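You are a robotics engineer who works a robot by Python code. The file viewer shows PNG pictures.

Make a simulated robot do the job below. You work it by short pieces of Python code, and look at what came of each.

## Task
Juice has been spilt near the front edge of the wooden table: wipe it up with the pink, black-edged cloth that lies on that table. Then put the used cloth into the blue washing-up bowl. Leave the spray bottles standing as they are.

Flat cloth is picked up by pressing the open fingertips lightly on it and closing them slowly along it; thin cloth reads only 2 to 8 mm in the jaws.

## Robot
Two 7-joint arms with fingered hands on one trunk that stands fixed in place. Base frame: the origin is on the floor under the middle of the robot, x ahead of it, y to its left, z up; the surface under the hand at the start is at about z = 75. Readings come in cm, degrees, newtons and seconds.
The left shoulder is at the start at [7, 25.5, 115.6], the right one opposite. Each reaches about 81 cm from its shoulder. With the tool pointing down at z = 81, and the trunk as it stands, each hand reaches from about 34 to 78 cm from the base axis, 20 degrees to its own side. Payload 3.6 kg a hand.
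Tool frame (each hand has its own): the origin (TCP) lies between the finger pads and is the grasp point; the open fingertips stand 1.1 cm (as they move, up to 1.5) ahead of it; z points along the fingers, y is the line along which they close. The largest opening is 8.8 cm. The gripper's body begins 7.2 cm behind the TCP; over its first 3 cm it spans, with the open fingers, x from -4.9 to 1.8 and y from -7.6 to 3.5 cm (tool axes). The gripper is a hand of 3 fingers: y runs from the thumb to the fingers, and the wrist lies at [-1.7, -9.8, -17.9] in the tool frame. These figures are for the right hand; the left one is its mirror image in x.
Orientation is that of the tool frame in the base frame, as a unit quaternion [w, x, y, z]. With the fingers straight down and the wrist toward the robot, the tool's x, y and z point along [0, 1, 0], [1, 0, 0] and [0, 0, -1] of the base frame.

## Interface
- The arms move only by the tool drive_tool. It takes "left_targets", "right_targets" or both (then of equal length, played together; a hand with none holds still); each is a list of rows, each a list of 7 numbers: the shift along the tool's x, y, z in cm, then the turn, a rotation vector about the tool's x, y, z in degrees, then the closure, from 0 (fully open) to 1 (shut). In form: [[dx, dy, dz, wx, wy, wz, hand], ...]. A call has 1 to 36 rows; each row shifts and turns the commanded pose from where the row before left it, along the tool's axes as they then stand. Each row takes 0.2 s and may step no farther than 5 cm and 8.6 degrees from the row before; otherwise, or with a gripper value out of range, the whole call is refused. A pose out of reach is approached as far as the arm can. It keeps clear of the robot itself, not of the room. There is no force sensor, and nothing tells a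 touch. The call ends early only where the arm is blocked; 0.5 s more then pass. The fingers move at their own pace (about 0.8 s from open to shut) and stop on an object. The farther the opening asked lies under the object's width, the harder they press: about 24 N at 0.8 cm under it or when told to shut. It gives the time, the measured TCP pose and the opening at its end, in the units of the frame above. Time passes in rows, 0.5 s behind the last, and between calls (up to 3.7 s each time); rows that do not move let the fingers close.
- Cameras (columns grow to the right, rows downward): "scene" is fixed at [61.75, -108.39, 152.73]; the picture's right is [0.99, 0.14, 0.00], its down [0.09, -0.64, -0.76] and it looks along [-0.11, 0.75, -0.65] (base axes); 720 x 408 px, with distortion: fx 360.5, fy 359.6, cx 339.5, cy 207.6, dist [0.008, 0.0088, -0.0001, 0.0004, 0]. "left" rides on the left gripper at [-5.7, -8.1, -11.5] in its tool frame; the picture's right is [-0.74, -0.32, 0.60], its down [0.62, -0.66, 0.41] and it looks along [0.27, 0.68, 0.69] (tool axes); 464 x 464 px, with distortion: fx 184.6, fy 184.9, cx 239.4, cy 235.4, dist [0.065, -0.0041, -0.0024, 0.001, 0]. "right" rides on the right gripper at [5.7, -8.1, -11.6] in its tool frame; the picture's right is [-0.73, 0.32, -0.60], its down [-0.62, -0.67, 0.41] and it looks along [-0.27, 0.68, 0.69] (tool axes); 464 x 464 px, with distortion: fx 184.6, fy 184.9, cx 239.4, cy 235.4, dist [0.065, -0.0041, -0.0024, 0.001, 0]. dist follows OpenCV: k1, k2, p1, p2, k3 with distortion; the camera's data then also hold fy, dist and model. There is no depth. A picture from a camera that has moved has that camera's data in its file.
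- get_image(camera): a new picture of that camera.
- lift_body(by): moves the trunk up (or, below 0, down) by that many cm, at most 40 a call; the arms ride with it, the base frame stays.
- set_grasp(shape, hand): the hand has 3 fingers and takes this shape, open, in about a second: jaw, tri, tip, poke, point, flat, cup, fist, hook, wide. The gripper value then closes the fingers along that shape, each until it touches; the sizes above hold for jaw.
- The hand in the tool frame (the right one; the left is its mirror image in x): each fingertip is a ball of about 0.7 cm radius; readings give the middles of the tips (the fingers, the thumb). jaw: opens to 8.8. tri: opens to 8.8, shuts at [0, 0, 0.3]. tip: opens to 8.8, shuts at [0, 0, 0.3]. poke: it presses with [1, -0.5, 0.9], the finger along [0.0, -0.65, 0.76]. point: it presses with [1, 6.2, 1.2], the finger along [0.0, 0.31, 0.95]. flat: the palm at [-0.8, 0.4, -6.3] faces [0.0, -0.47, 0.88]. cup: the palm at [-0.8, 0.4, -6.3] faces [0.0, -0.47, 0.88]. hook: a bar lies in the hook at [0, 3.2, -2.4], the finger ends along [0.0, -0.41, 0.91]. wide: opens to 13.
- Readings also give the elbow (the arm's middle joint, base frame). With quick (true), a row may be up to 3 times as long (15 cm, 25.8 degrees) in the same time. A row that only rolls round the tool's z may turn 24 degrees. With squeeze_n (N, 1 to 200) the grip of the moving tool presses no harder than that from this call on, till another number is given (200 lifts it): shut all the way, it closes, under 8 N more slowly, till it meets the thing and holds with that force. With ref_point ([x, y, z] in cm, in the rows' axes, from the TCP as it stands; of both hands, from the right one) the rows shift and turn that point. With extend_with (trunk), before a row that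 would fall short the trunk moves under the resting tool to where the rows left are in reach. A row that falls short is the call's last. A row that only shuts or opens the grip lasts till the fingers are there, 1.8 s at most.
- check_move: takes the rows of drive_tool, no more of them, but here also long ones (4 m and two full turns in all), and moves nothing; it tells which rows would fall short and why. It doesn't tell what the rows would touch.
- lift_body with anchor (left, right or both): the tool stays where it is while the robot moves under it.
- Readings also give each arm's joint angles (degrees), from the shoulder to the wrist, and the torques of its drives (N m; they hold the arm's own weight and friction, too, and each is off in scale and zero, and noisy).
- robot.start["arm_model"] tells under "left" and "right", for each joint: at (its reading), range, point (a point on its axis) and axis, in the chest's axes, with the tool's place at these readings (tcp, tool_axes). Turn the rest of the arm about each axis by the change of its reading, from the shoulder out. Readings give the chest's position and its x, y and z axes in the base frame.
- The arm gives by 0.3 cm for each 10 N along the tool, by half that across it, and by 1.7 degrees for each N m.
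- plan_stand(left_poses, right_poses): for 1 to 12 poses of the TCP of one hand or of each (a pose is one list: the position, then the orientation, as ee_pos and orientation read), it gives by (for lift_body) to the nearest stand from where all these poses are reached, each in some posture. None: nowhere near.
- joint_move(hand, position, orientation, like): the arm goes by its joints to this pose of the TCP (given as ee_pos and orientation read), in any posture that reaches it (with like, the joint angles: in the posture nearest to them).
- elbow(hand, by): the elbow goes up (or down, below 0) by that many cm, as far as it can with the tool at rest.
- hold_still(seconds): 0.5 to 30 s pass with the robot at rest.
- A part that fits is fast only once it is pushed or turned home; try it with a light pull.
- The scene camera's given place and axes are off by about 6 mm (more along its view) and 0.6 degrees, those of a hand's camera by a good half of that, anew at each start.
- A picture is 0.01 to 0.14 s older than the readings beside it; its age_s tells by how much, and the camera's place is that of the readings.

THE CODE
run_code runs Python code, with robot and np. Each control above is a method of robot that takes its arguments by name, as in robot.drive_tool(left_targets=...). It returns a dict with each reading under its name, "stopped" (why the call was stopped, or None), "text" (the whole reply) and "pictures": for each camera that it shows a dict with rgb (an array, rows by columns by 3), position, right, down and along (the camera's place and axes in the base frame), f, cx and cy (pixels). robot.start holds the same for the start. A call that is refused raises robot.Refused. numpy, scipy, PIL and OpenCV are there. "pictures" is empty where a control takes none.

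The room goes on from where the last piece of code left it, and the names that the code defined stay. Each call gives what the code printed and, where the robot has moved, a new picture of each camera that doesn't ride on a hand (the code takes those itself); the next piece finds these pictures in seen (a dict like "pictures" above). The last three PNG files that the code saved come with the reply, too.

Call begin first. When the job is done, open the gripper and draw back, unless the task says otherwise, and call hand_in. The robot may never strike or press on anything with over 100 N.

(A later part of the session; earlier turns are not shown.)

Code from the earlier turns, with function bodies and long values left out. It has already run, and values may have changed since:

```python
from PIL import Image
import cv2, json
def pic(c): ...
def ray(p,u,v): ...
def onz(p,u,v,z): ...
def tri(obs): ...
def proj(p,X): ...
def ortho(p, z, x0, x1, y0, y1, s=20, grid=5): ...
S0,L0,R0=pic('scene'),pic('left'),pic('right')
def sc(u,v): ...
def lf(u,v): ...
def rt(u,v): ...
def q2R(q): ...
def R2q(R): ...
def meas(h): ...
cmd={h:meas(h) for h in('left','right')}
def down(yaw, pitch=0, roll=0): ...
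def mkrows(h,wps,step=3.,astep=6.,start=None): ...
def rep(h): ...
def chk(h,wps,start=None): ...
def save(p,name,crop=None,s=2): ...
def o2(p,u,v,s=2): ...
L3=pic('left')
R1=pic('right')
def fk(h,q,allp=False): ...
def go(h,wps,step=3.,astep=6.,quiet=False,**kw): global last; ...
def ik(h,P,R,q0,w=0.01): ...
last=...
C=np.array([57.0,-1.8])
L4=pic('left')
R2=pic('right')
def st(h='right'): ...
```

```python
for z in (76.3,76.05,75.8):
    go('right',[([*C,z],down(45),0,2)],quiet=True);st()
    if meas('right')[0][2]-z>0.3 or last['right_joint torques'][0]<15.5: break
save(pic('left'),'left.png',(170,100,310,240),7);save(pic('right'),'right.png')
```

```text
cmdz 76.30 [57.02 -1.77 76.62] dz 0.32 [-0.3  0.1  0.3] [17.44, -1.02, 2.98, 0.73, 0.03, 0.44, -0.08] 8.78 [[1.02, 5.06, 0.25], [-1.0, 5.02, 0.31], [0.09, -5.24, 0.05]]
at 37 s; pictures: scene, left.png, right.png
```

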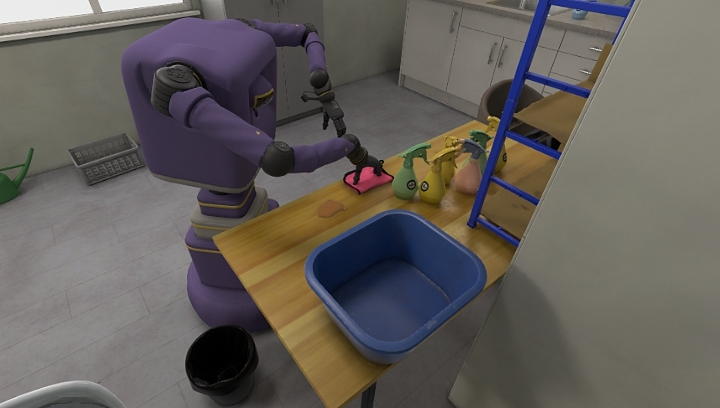

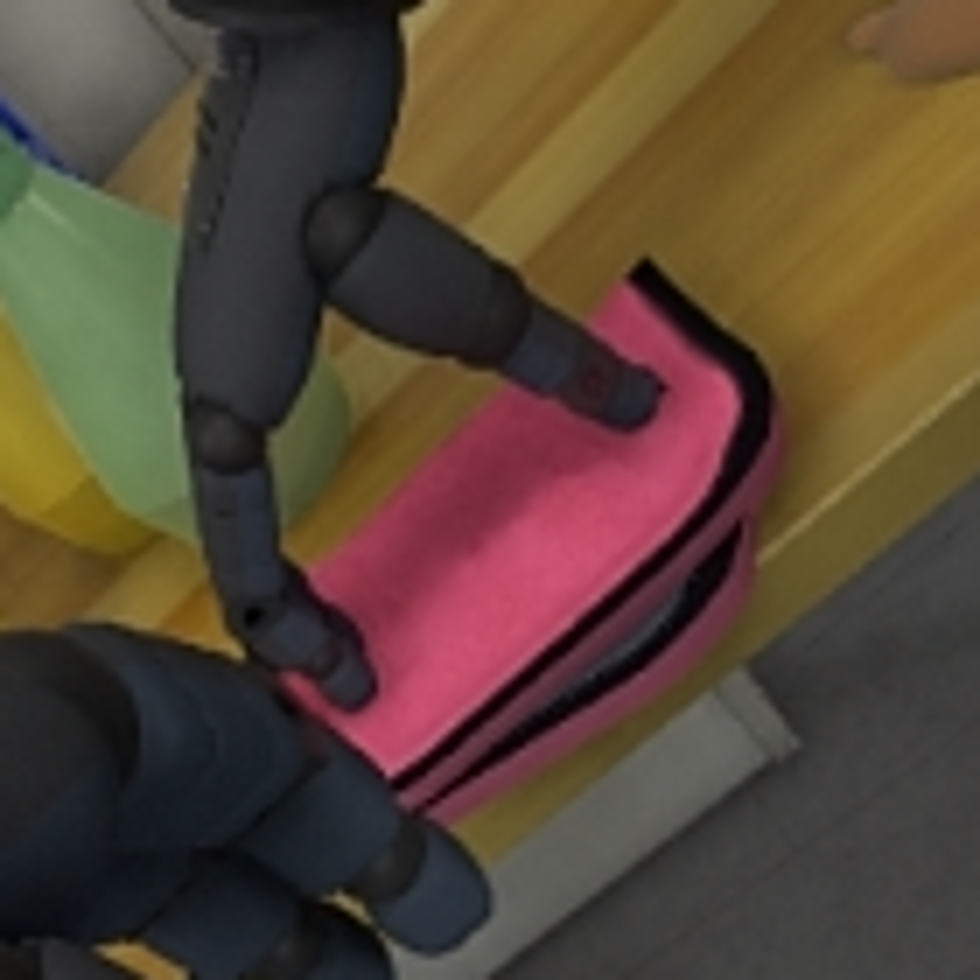

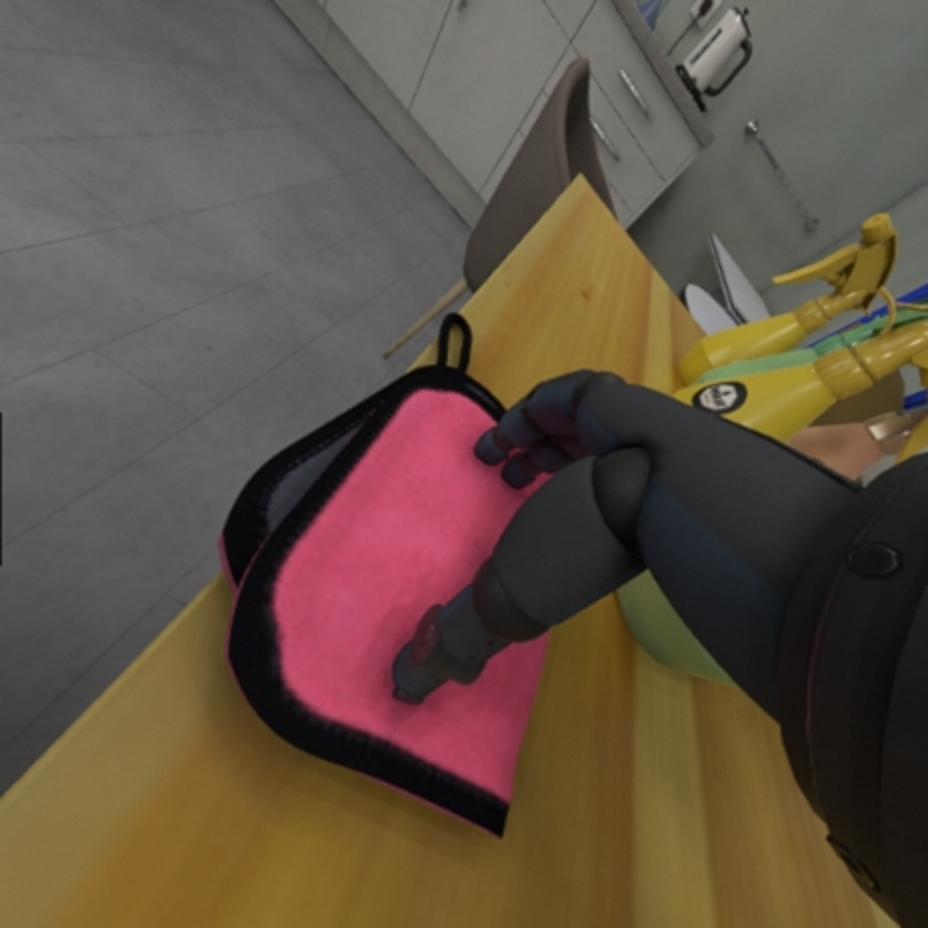

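```python
go('right',[([*C,76.45],down(45),0.25,5)],quiet=True);st()
go('right',[([*C,76.55],down(45),0.5,5)],quiet=True);st()
save(pic('left'),'left.png',(170,100,310,240),7);save(pic('right'),'right.png')
```

```text
cmdz 76.45 [57.04 -1.7  76.7 ] dz 0.25 [-0.2  0.1  0.3] [17.3, -0.09, 2.83, 0.57, -0.04, 0.21, -0.11] 5.61 [[1.04, 3.52, 0.37], [-1.0, 3.53, 0.34], [0.1, -3.29, 0.24]]
cmdz 76.55 [57.06 -1.66 76.69] dz 0.14 [-0.2  0.1  0.3] [17.95, -0.07, 2.91, 0.73, -0.12, 0.21, 0.01] 4.67 [[1.05, 3.14, 0.29], [-0.98, 3.05, 0.3], [-0.03, -3.14, 0.2]]
at 41 s; pictures: scene, left.png, right.png
```

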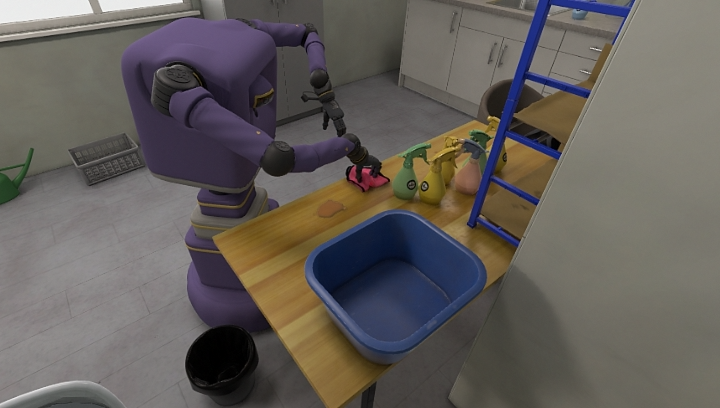

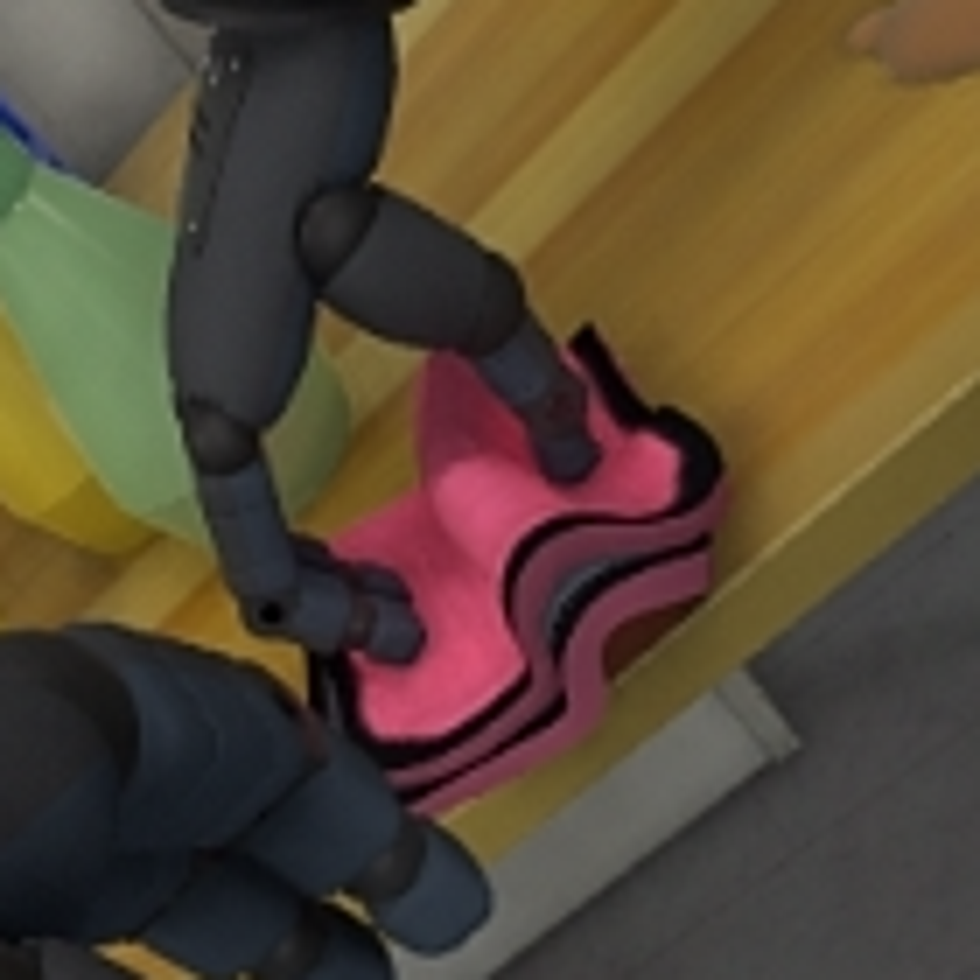

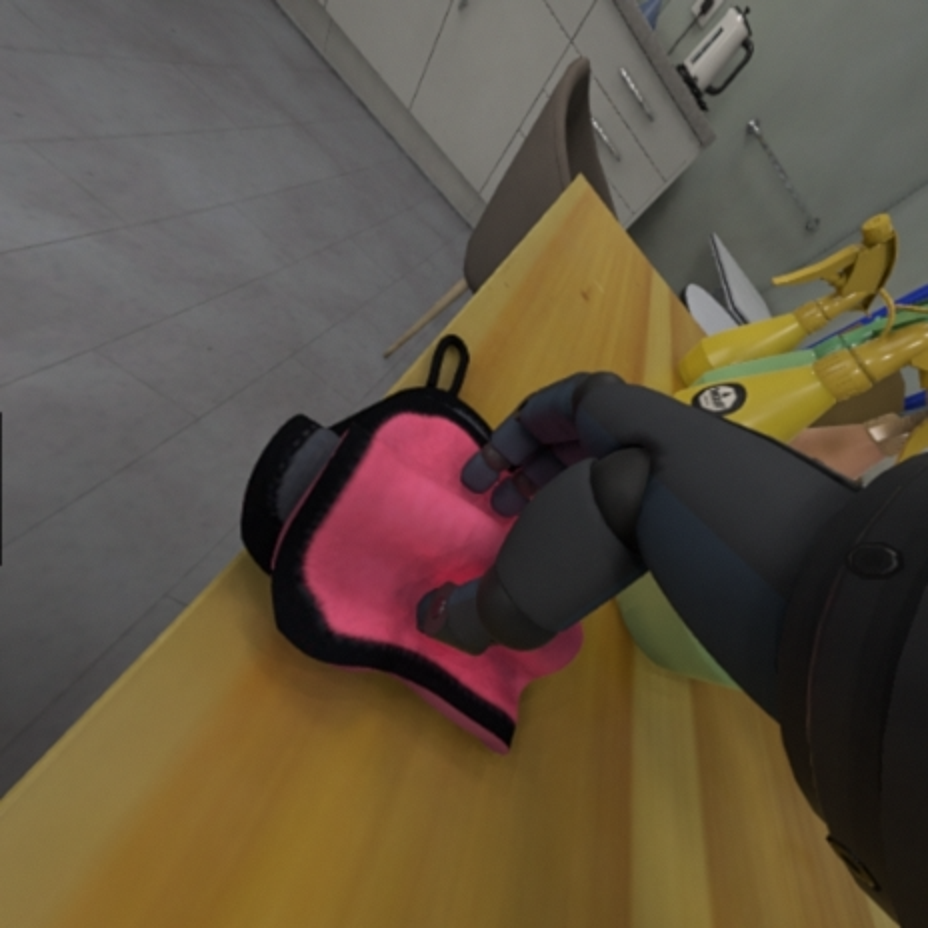

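```python
go('right',[([*C,76.45],down(45),0.75,5),([*C,76.45],down(45),1.0,5),(None,None,1.0,3)],quiet=True);st()
save(pic('left'),'left.png',(170,100,310,240),7);save(pic('right'),'right.png')
```

```text
cmdz 76.45 [57.03 -1.63 76.65] dz 0.20 [-0.3  0.1  0.2] [16.84, 0.04, 2.66, 0.89, 0.0, -0.07, -0.04] 1.07 [[1.04, 1.15, 0.32], [-0.97, 1.33, 0.34], [0.04, -1.01, 0.06]]
at 45 s; pictures: scene, left.png, right.png
```

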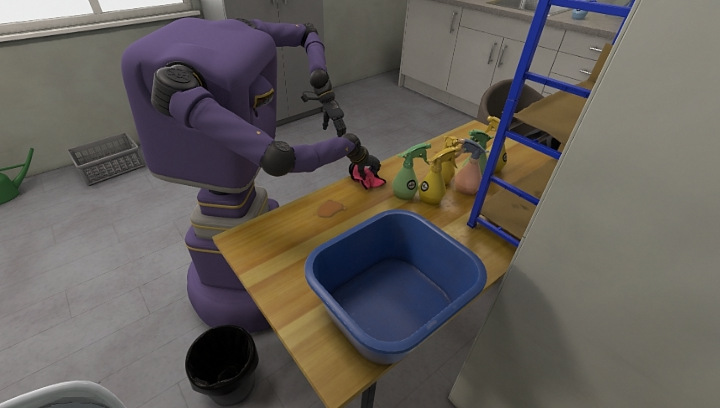

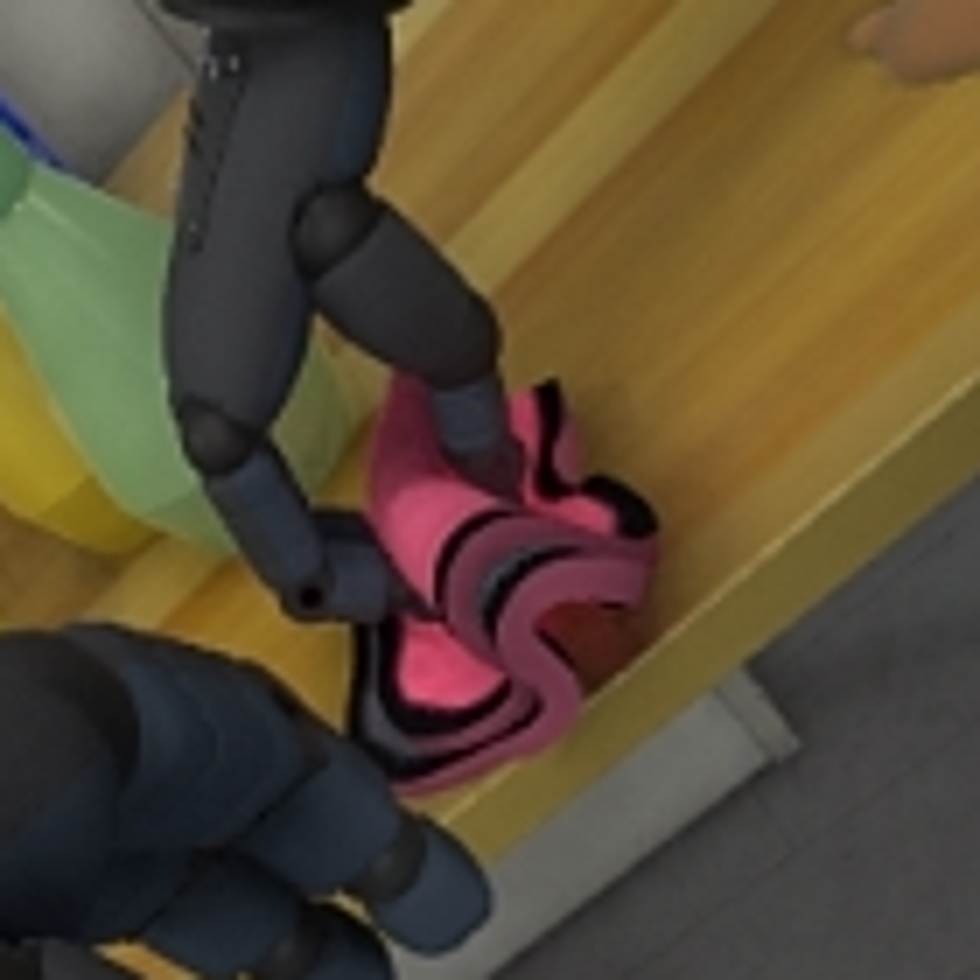

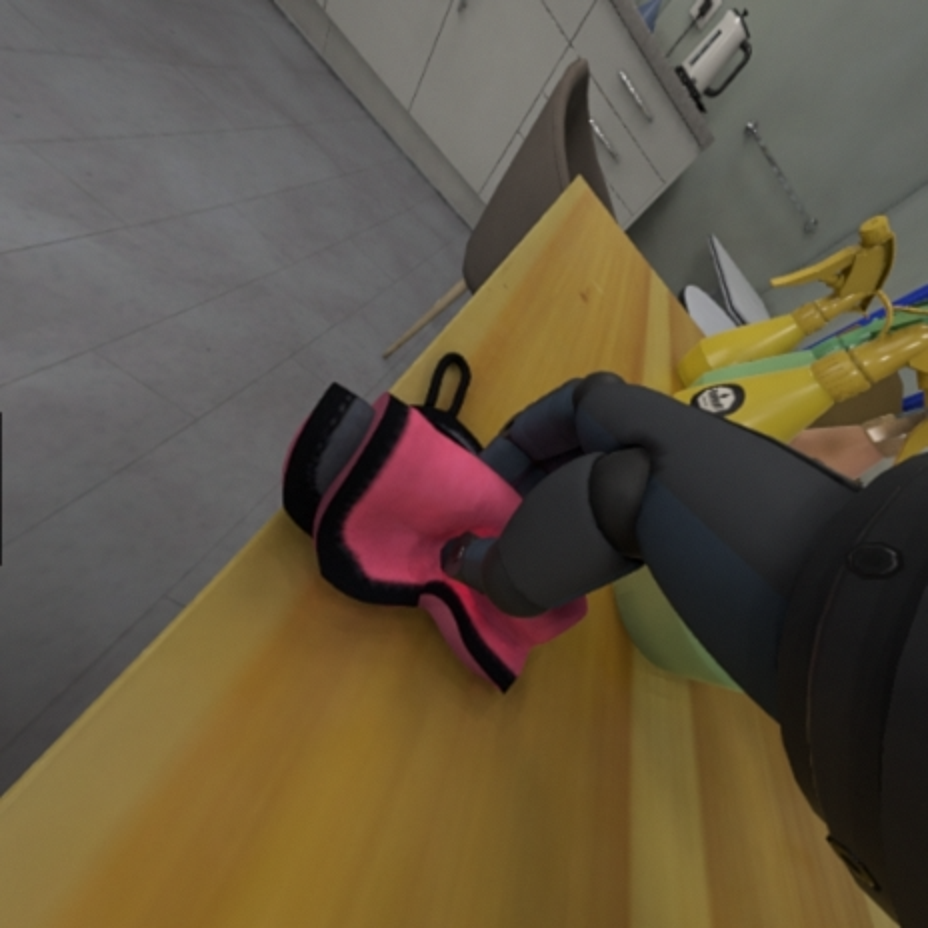

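```python
go('right',[([*C,78],None,1,3),([56,-4,82],None,1,4)],quiet=True);st()
save(pic('left'),'left.png',(160,70,320,230),6);save(pic('right'),'right.png')
```

```text
cmdz 82.00 [56.09 -3.98 82.03] dz 0.03 [-0.2  0.1  0.3] [20.18, -0.6, 4.05, 1.04, -0.02, 0.54, -0.06] 1.01 [[1.04, 1.15, 0.32], [-0.98, 1.2, 0.29], [0.04, -1.01, 0.06]]
at 48 s; pictures: scene, left.png, right.png
```

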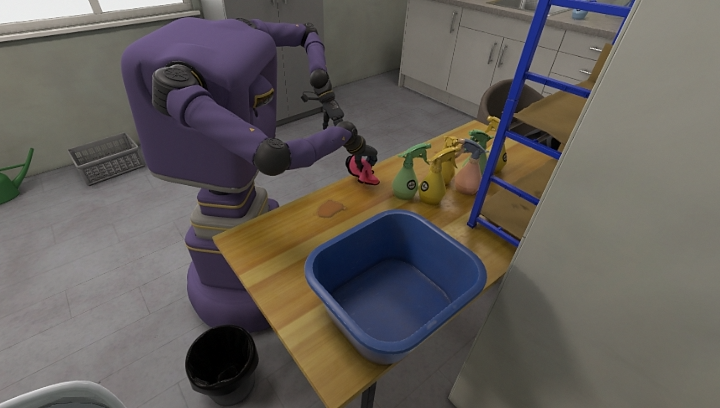

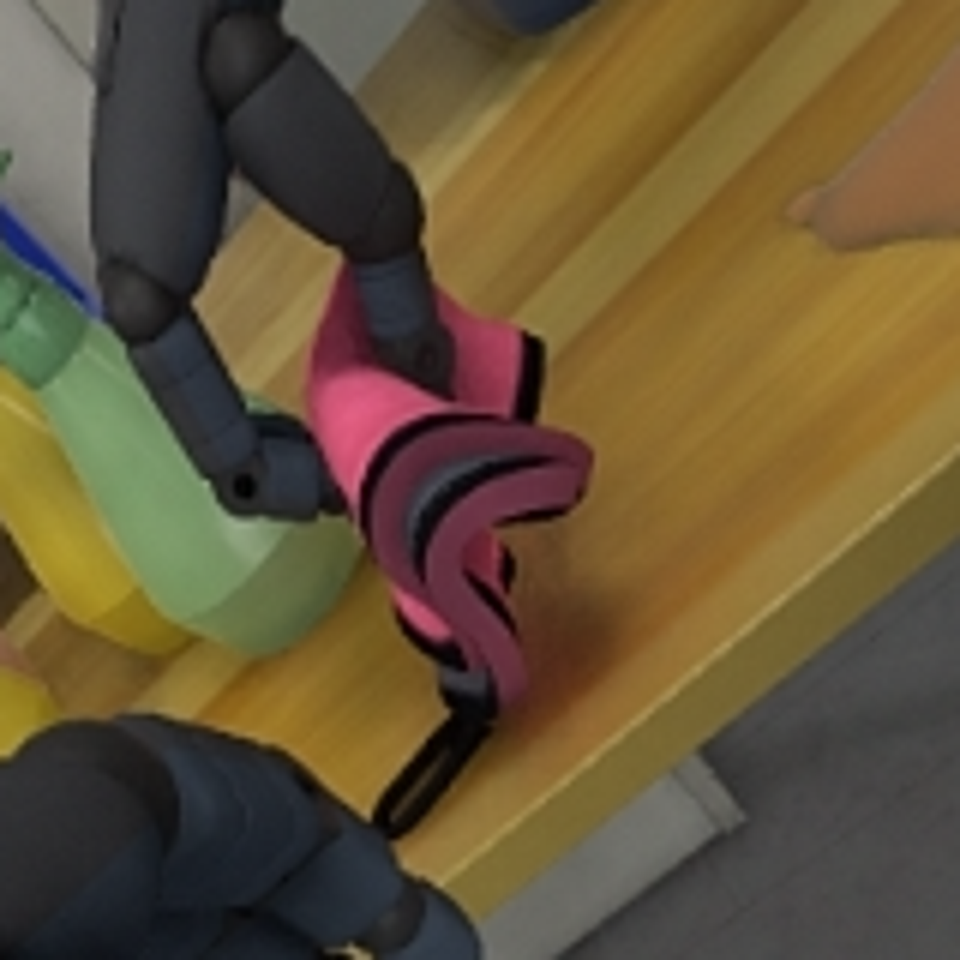

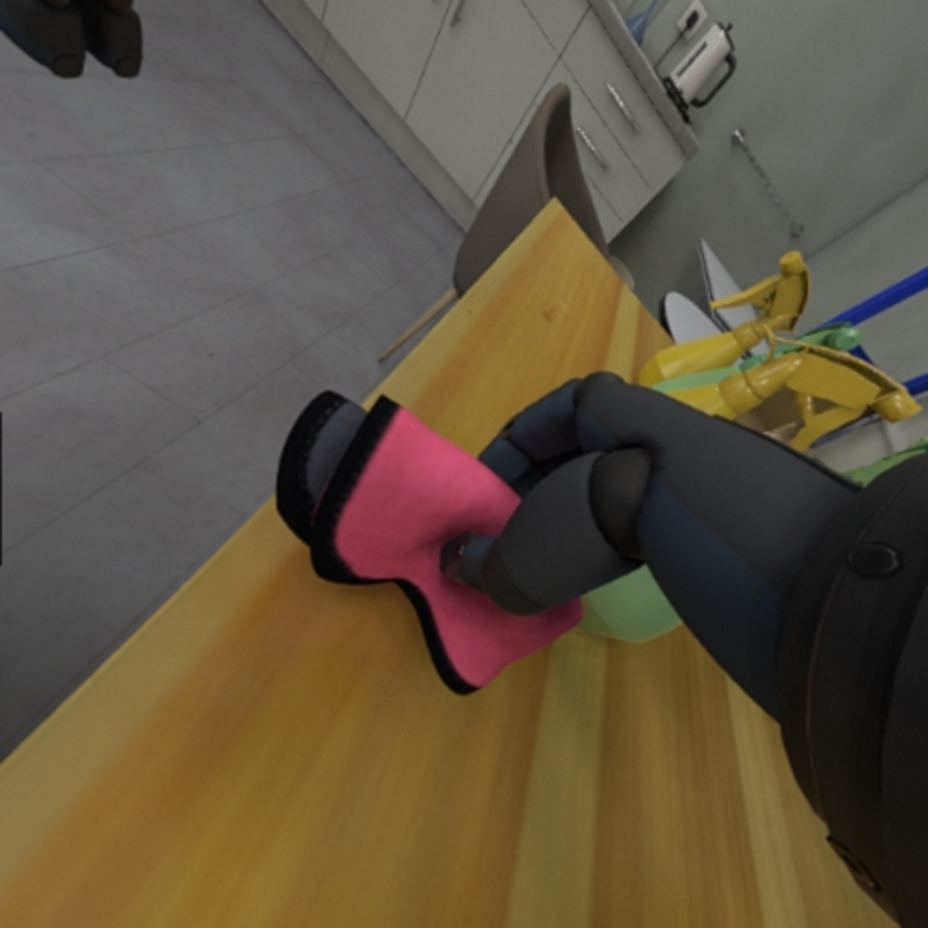

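```python
s2=np.sqrt(.5)
def uv(u,v,z): return [(u+v)*s2,(u-v)*s2,z]
go('right',[(uv(31,45.6,82),None,1,5),(uv(31,45.6,78),None,1,5)],quiet=True);st()
for z in (77.3,76.9,76.6):
    go('right',[(uv(31,45.6,z),None,1,2)],quiet=True);st()
    if meas('right')[0][2]-z>0.25: break
save(pic('left'),'left.png',(190,40,380,220),5);save(pic('right'),'right.png')
```

```text
cmdz 78.00 [ 54.18 -10.36  78.14] dz 0.14 [-0.2  0.1  0.2] [17.26, 1.35, 3.9, 1.43, -0.18, 0.43, 0.1] 0.86 [[1.04, 1.15, 0.32], [-0.98, 1.2, 0.29], [0.13, -0.96, 0.17]]
cmdz 77.30 [ 54.16 -10.34  77.43] dz 0.13 [-0.2  0.1  0.2] [16.68, 0.65, 3.43, 0.76, -0.15, 0.47, -0.06] 0.86 [[1.04, 1.15, 0.32], [-0.98, 1.2, 0.29], [0.13, -0.96, 0.17]]
cmdz 76.90 [ 54.05 -10.3   77.08] dz 0.18 [-0.3 -0.   0.2] [15.3, 1.53, 3.22, 1.14, -0.13, 0.24, 0.04] 0.86 [[1.04, 1.15, 0.32], [-0.98, 1.2, 0.29], [0.13, -0.96, 0.17]]
cmdz 76.60 [ 54.16 -10.28  76.92] dz 0.32 [-0.3  0.1  0.2] [13.73, 1.62, 2.21, -0.07, -0.23, -0.12, -0.15] 0.85 [[1.04, 1.15, 0.32], [-0.98, 1.2, 0.29], [0.13, -0.96, 0.17]]
at 58 s; pictures: scene, left.png, right.png
```

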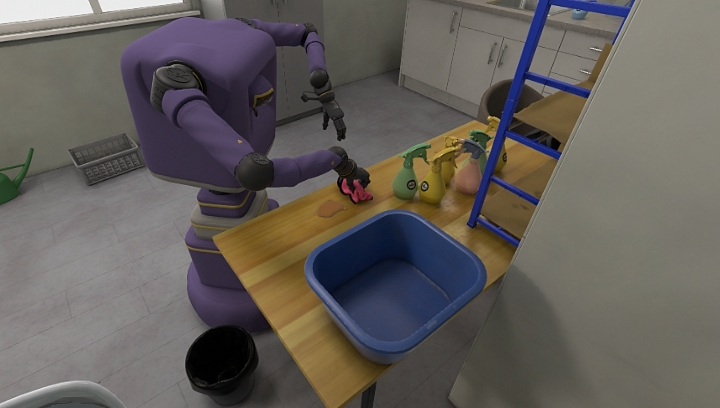

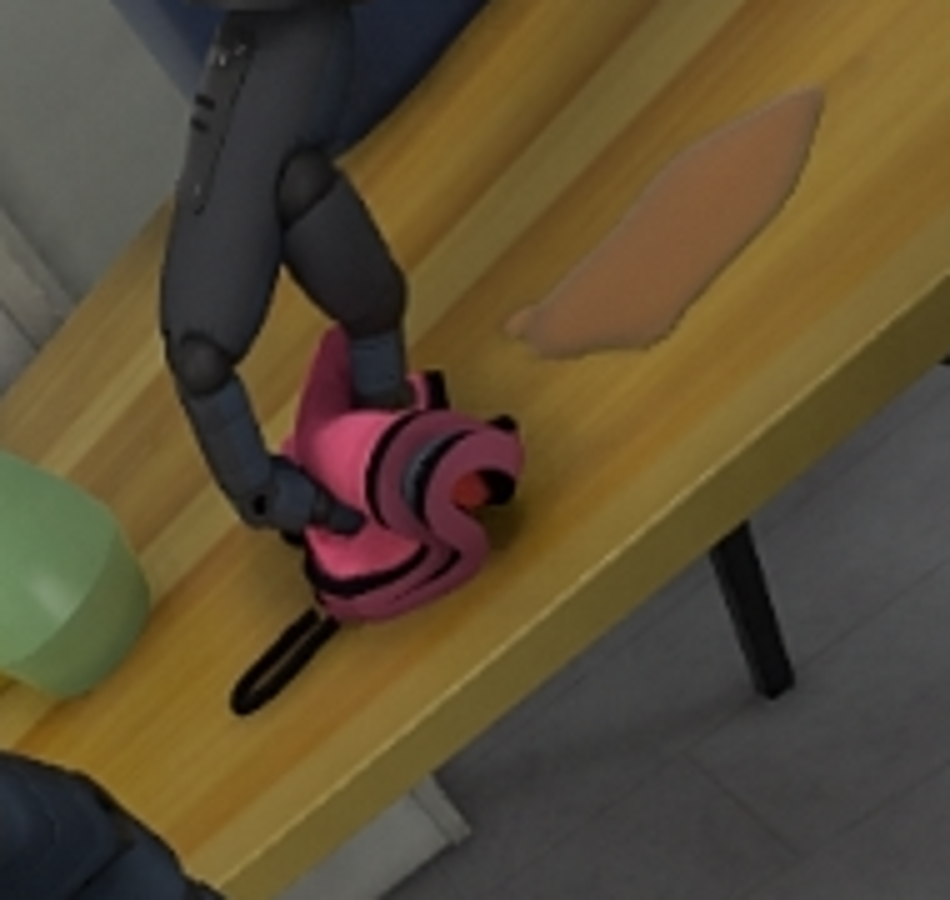

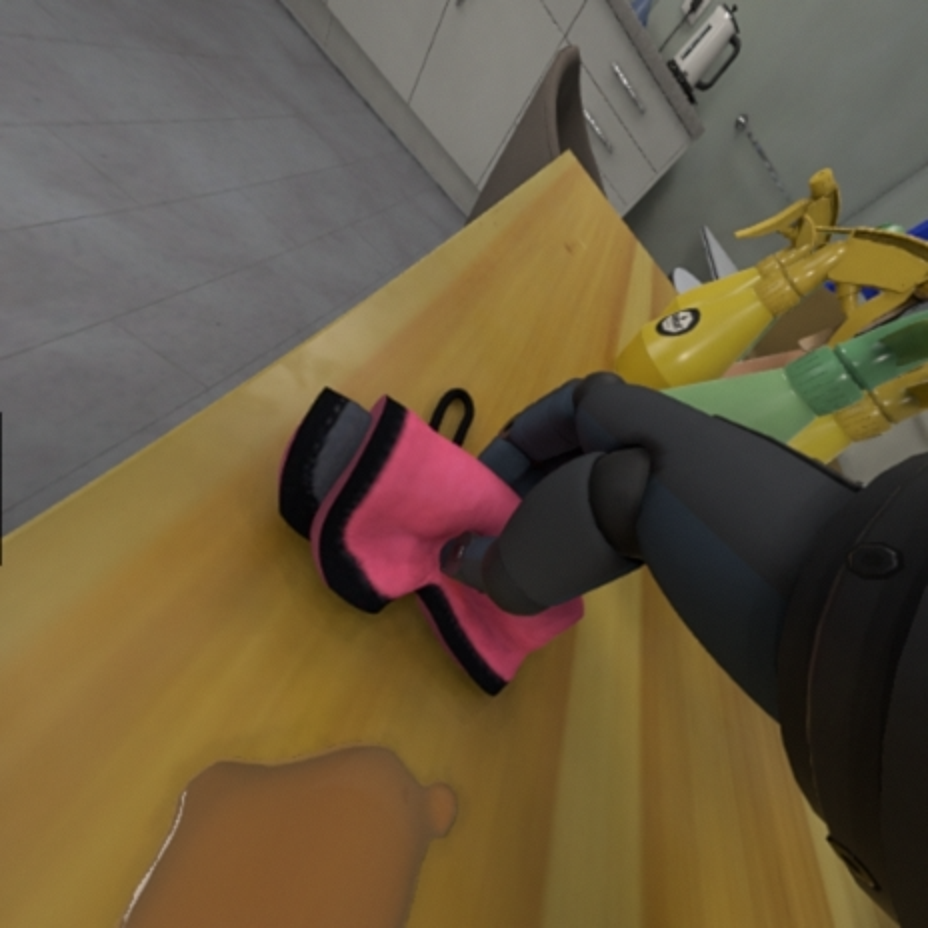

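```python
go('right',[(uv(30,45.6,76.75),None,1,2),(uv(19,45.6,76.75),None,1)],step=0.6,quiet=True);st()
save(pic('left'),'left.png',(200,20,400,210),5);save(pic('right'),'right.png')
```

```text
cmdz 76.75 [ 45.64 -18.6   77.11] dz 0.36 [-0.1 -0.1  0.1] [10.16, 4.09, 2.22, 1.18, -0.03, -0.35, 0.0] 0.85 [[1.04, 1.15, 0.32], [-0.98, 1.2, 0.29], [0.13, -0.96, 0.17]]
at 64 s; pictures: scene, left.png, right.png
```

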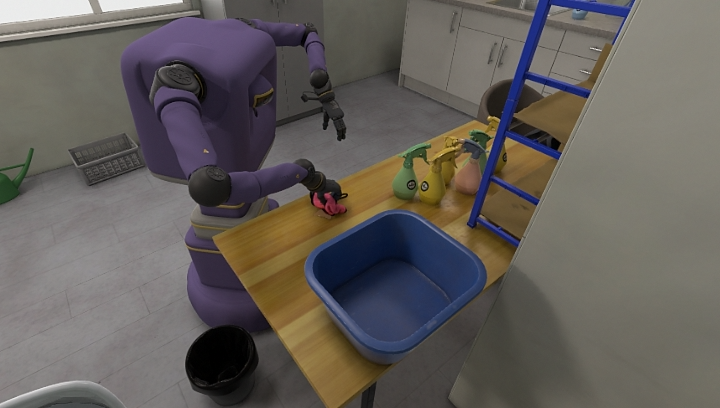

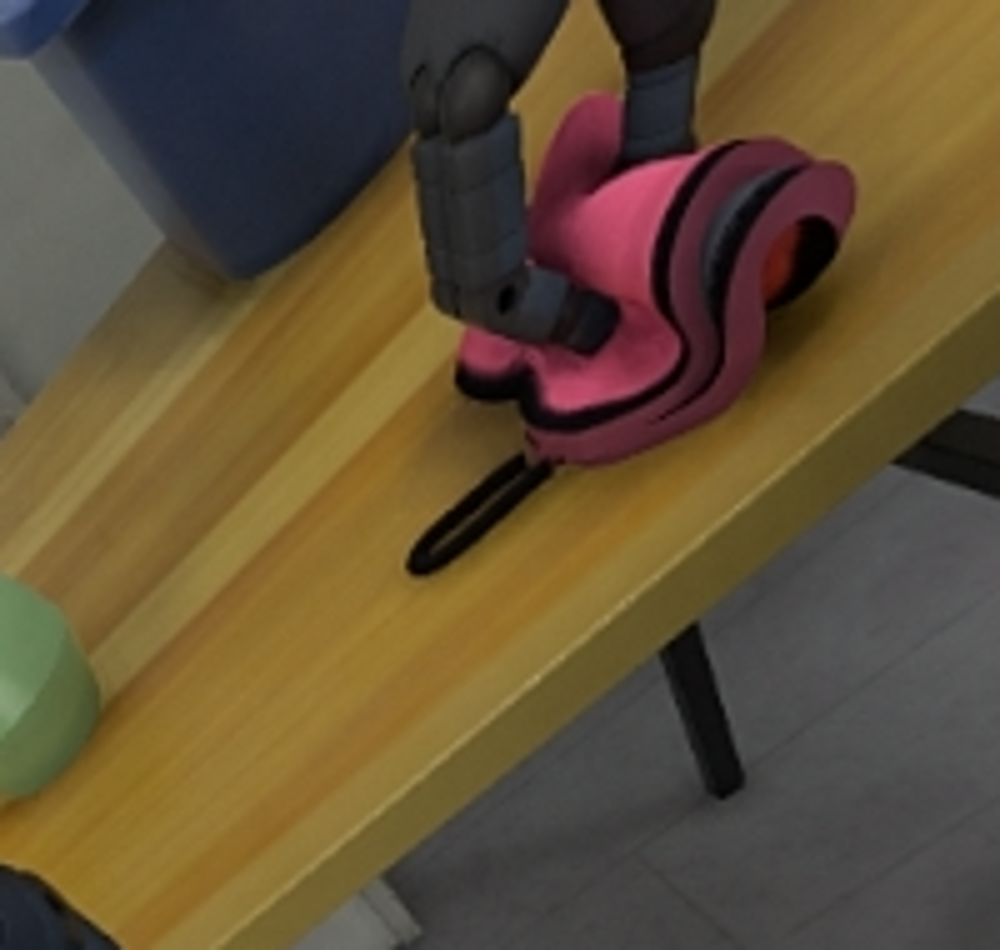

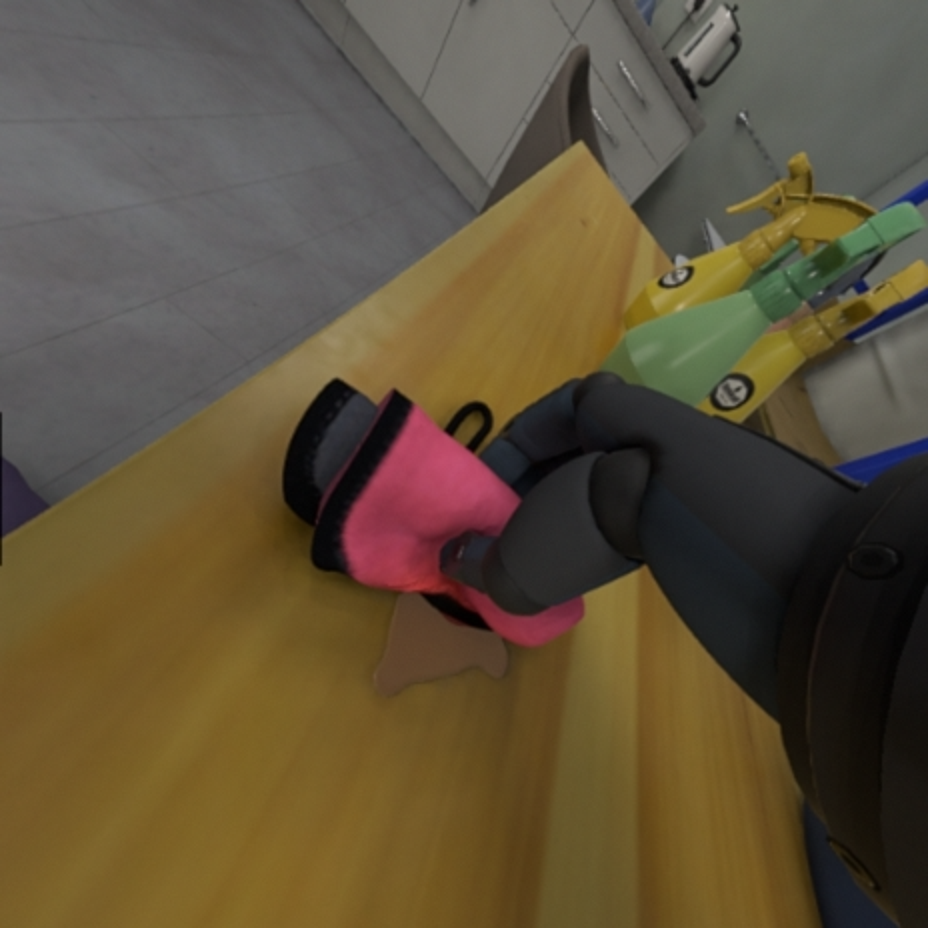

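```python
go('right',[(uv(18,45.8,76.85),None,1,3),(uv(7,46,76.85),None,1)],step=0.45,quiet=True);st()
Lw=pic('left');save(Lw,'left.png',(240,0,440,190),5);Rw=pic('right');save(Rw,'right.png')
```

```text
cmdz 76.85 [ 37.48 -27.52  77.21] dz 0.36 [-0.  -0.1  0.1] [7.34, 5.51, 1.7, 1.27, 0.16, -0.17, -0.09] 0.85 [[1.04, 1.15, 0.32], [-0.98, 1.2, 0.29], [0.13, -0.96, 0.17]]
at 75 s; pictures: scene, left.png, right.png
```

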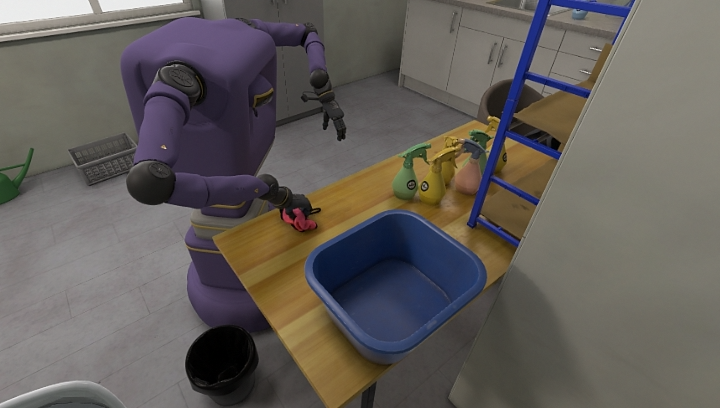

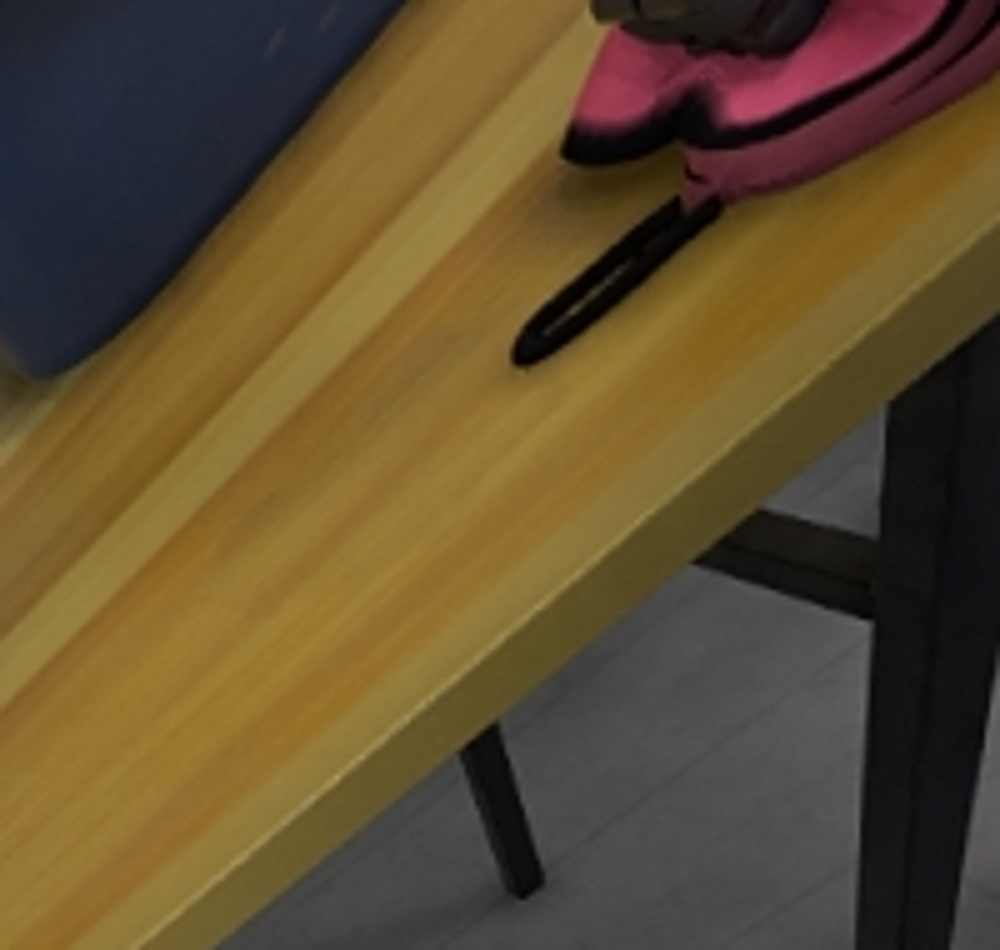

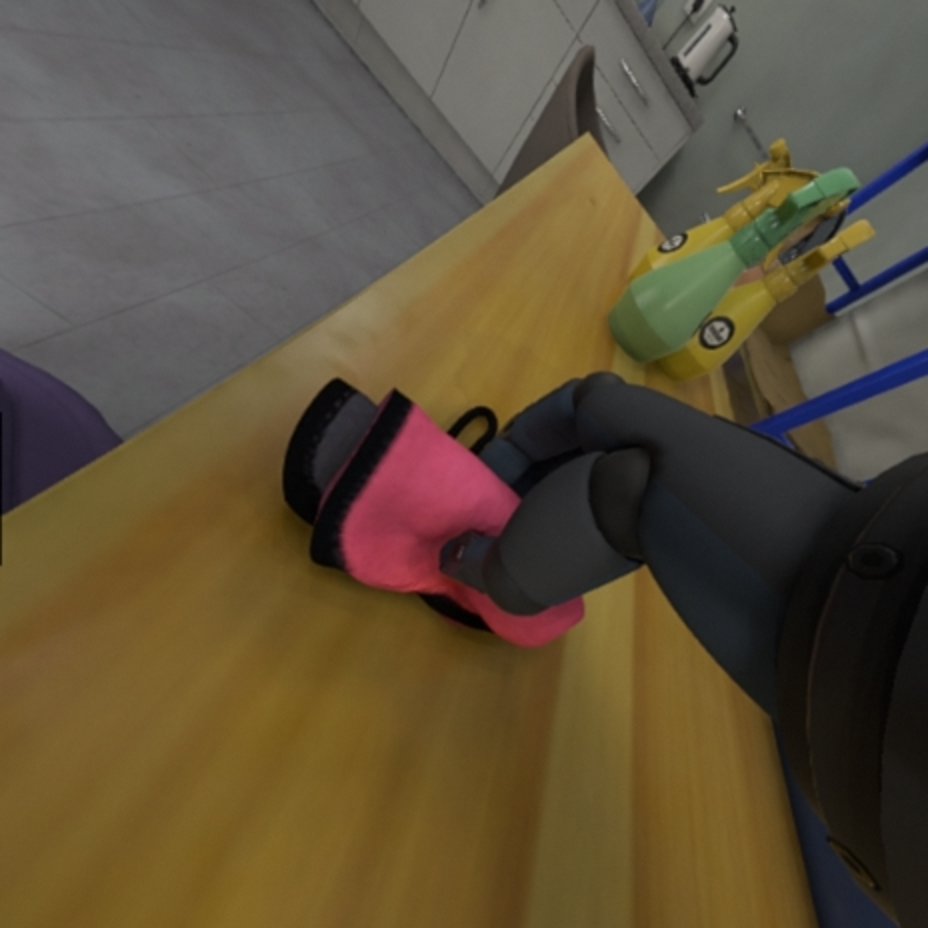

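```python
go('right',[(uv(7,46,80),None,1,4),(uv(12,52,90),None,1)],step=1.5,quiet=True);st()
La=pic('left');Ra=pic('right');Sa=pic('scene');save(Ra,'right.png')
def cmpv(pairs,name,s=16):
    Image.fromarray(np.vstack([np.hstack([ortho(p,74.8,30,60,-36,-4,s=s,grid=0) for p in row]) for row in pairs])).save(name)
cmpv([[L3,R1,S0],[La,Ra,Sa]],'cmp.png')
save(La,'left.png',(240,0,440,190),5)
```

```text
cmdz 90.00 [ 45.4  -28.23  90.16] dz 0.16 [ 0.1 -0.   0. ] [11.68, 2.74, 3.87, 0.68, -0.09, 0.7, 0.1] 0.84 [[1.04, 1.15, 0.32], [-0.98, 1.2, 0.29], [0.13, -0.96, 0.17]]
at 83 s; pictures: scene, right.png, cmp.png, left.png
```

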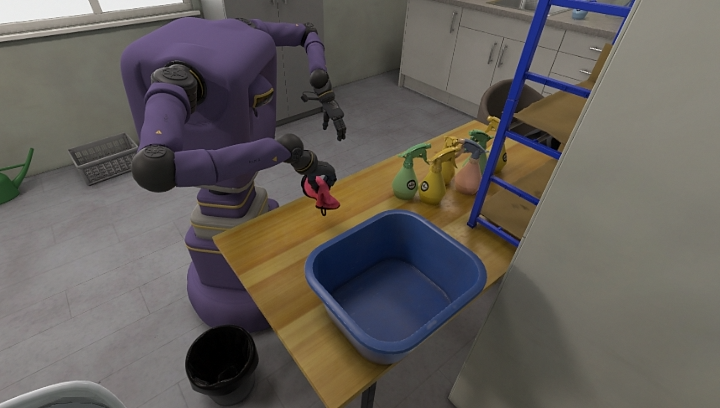

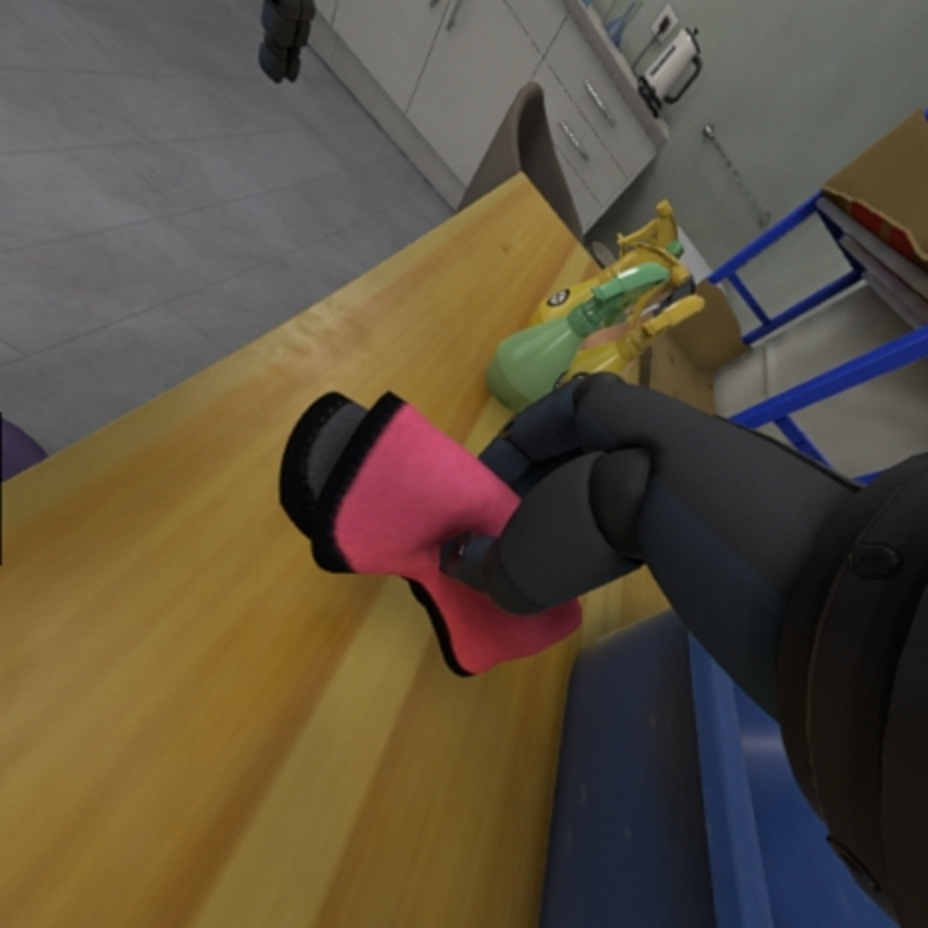

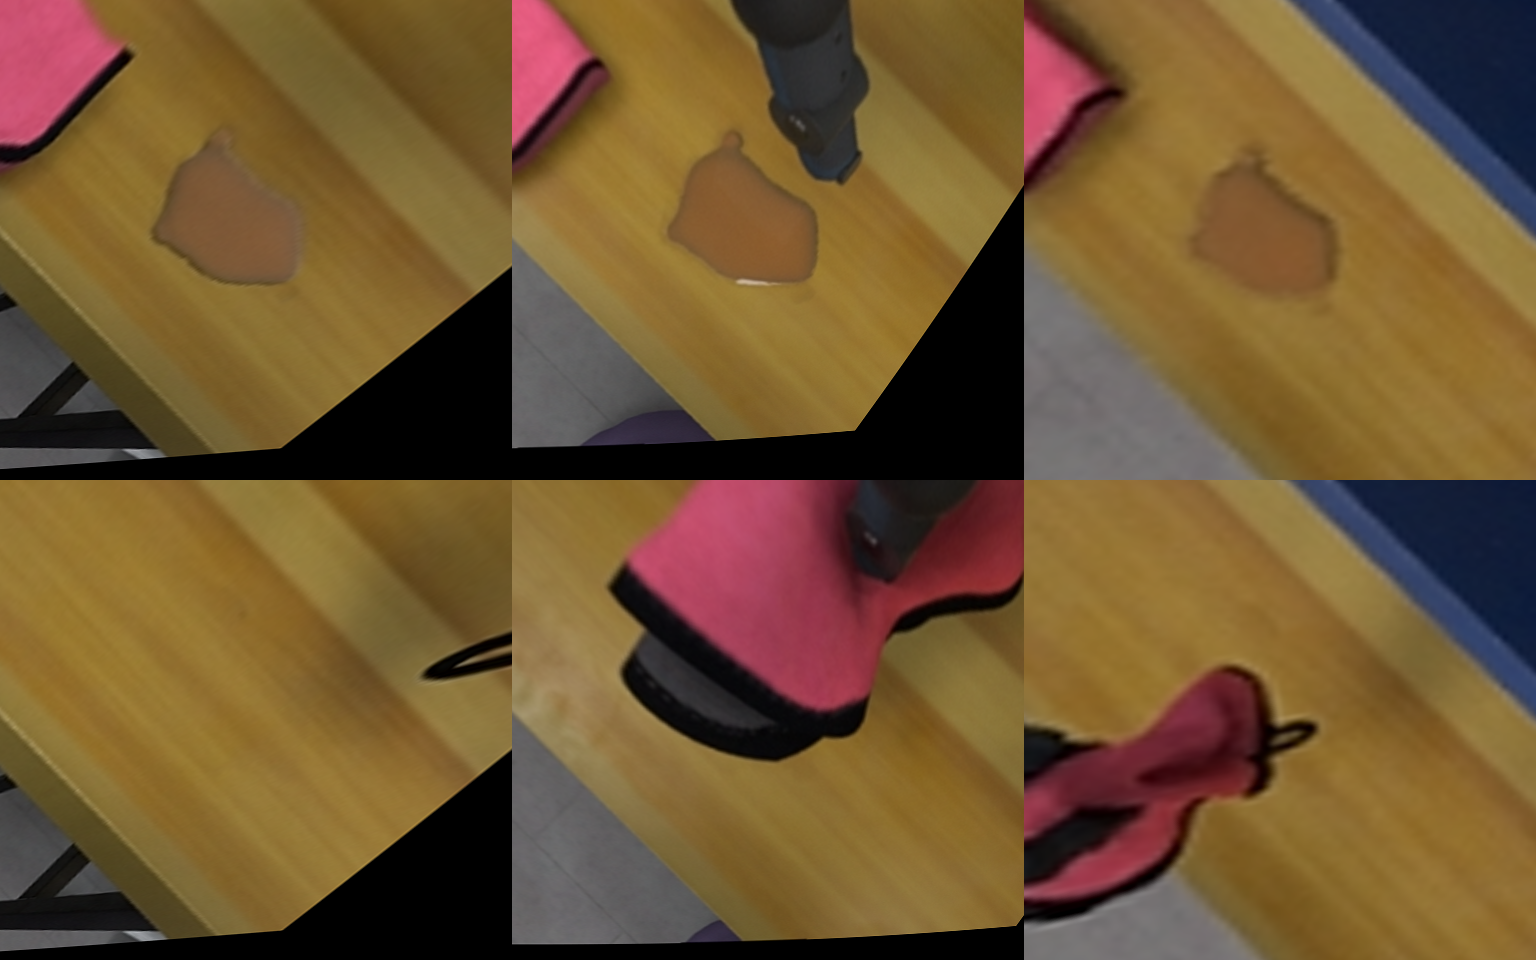

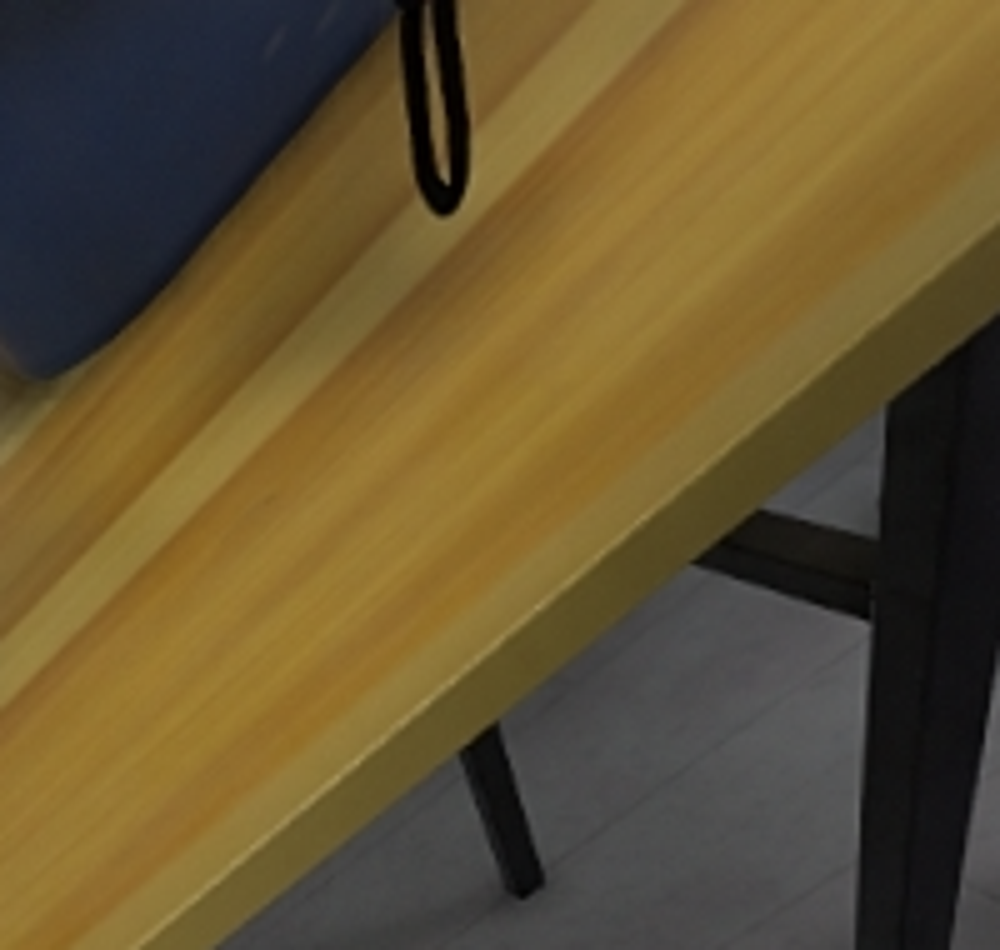

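```python
go('right',[([51.3,-10.9,88.4],None,1)],step=2,quiet=True);st()
Rb=pic('right');save(Rb,'right.png');Sb=pic('scene');Lb=pic('left')
def enh(im):
    f=im.astype('f4');b=cv2.GaussianBlur(f,(0,0),25);return np.clip(128+(f-b)*5,0,255).astype('u1')
A=[ortho(p,74.8,30,60,-36,-4,s=16,grid=0) for p in (Lb,Rb,Sb)]
Image.fromarray(np.vstack([np.hstack(A),np.hstack([enh(a) for a in A])])).save('cmp.png')
```

```text
cmdz 88.40 [ 51.41 -11.02  88.52] dz 0.12 [ 0.1 -0.   0. ] [16.71, 1.07, 4.33, 1.07, -0.26, 0.64, 0.08] 0.84 [[1.04, 1.15, 0.32], [-0.98, 1.2, 0.29], [0.13, -0.96, 0.17]]
at 88 s; pictures: scene, right.png, cmp.png
```

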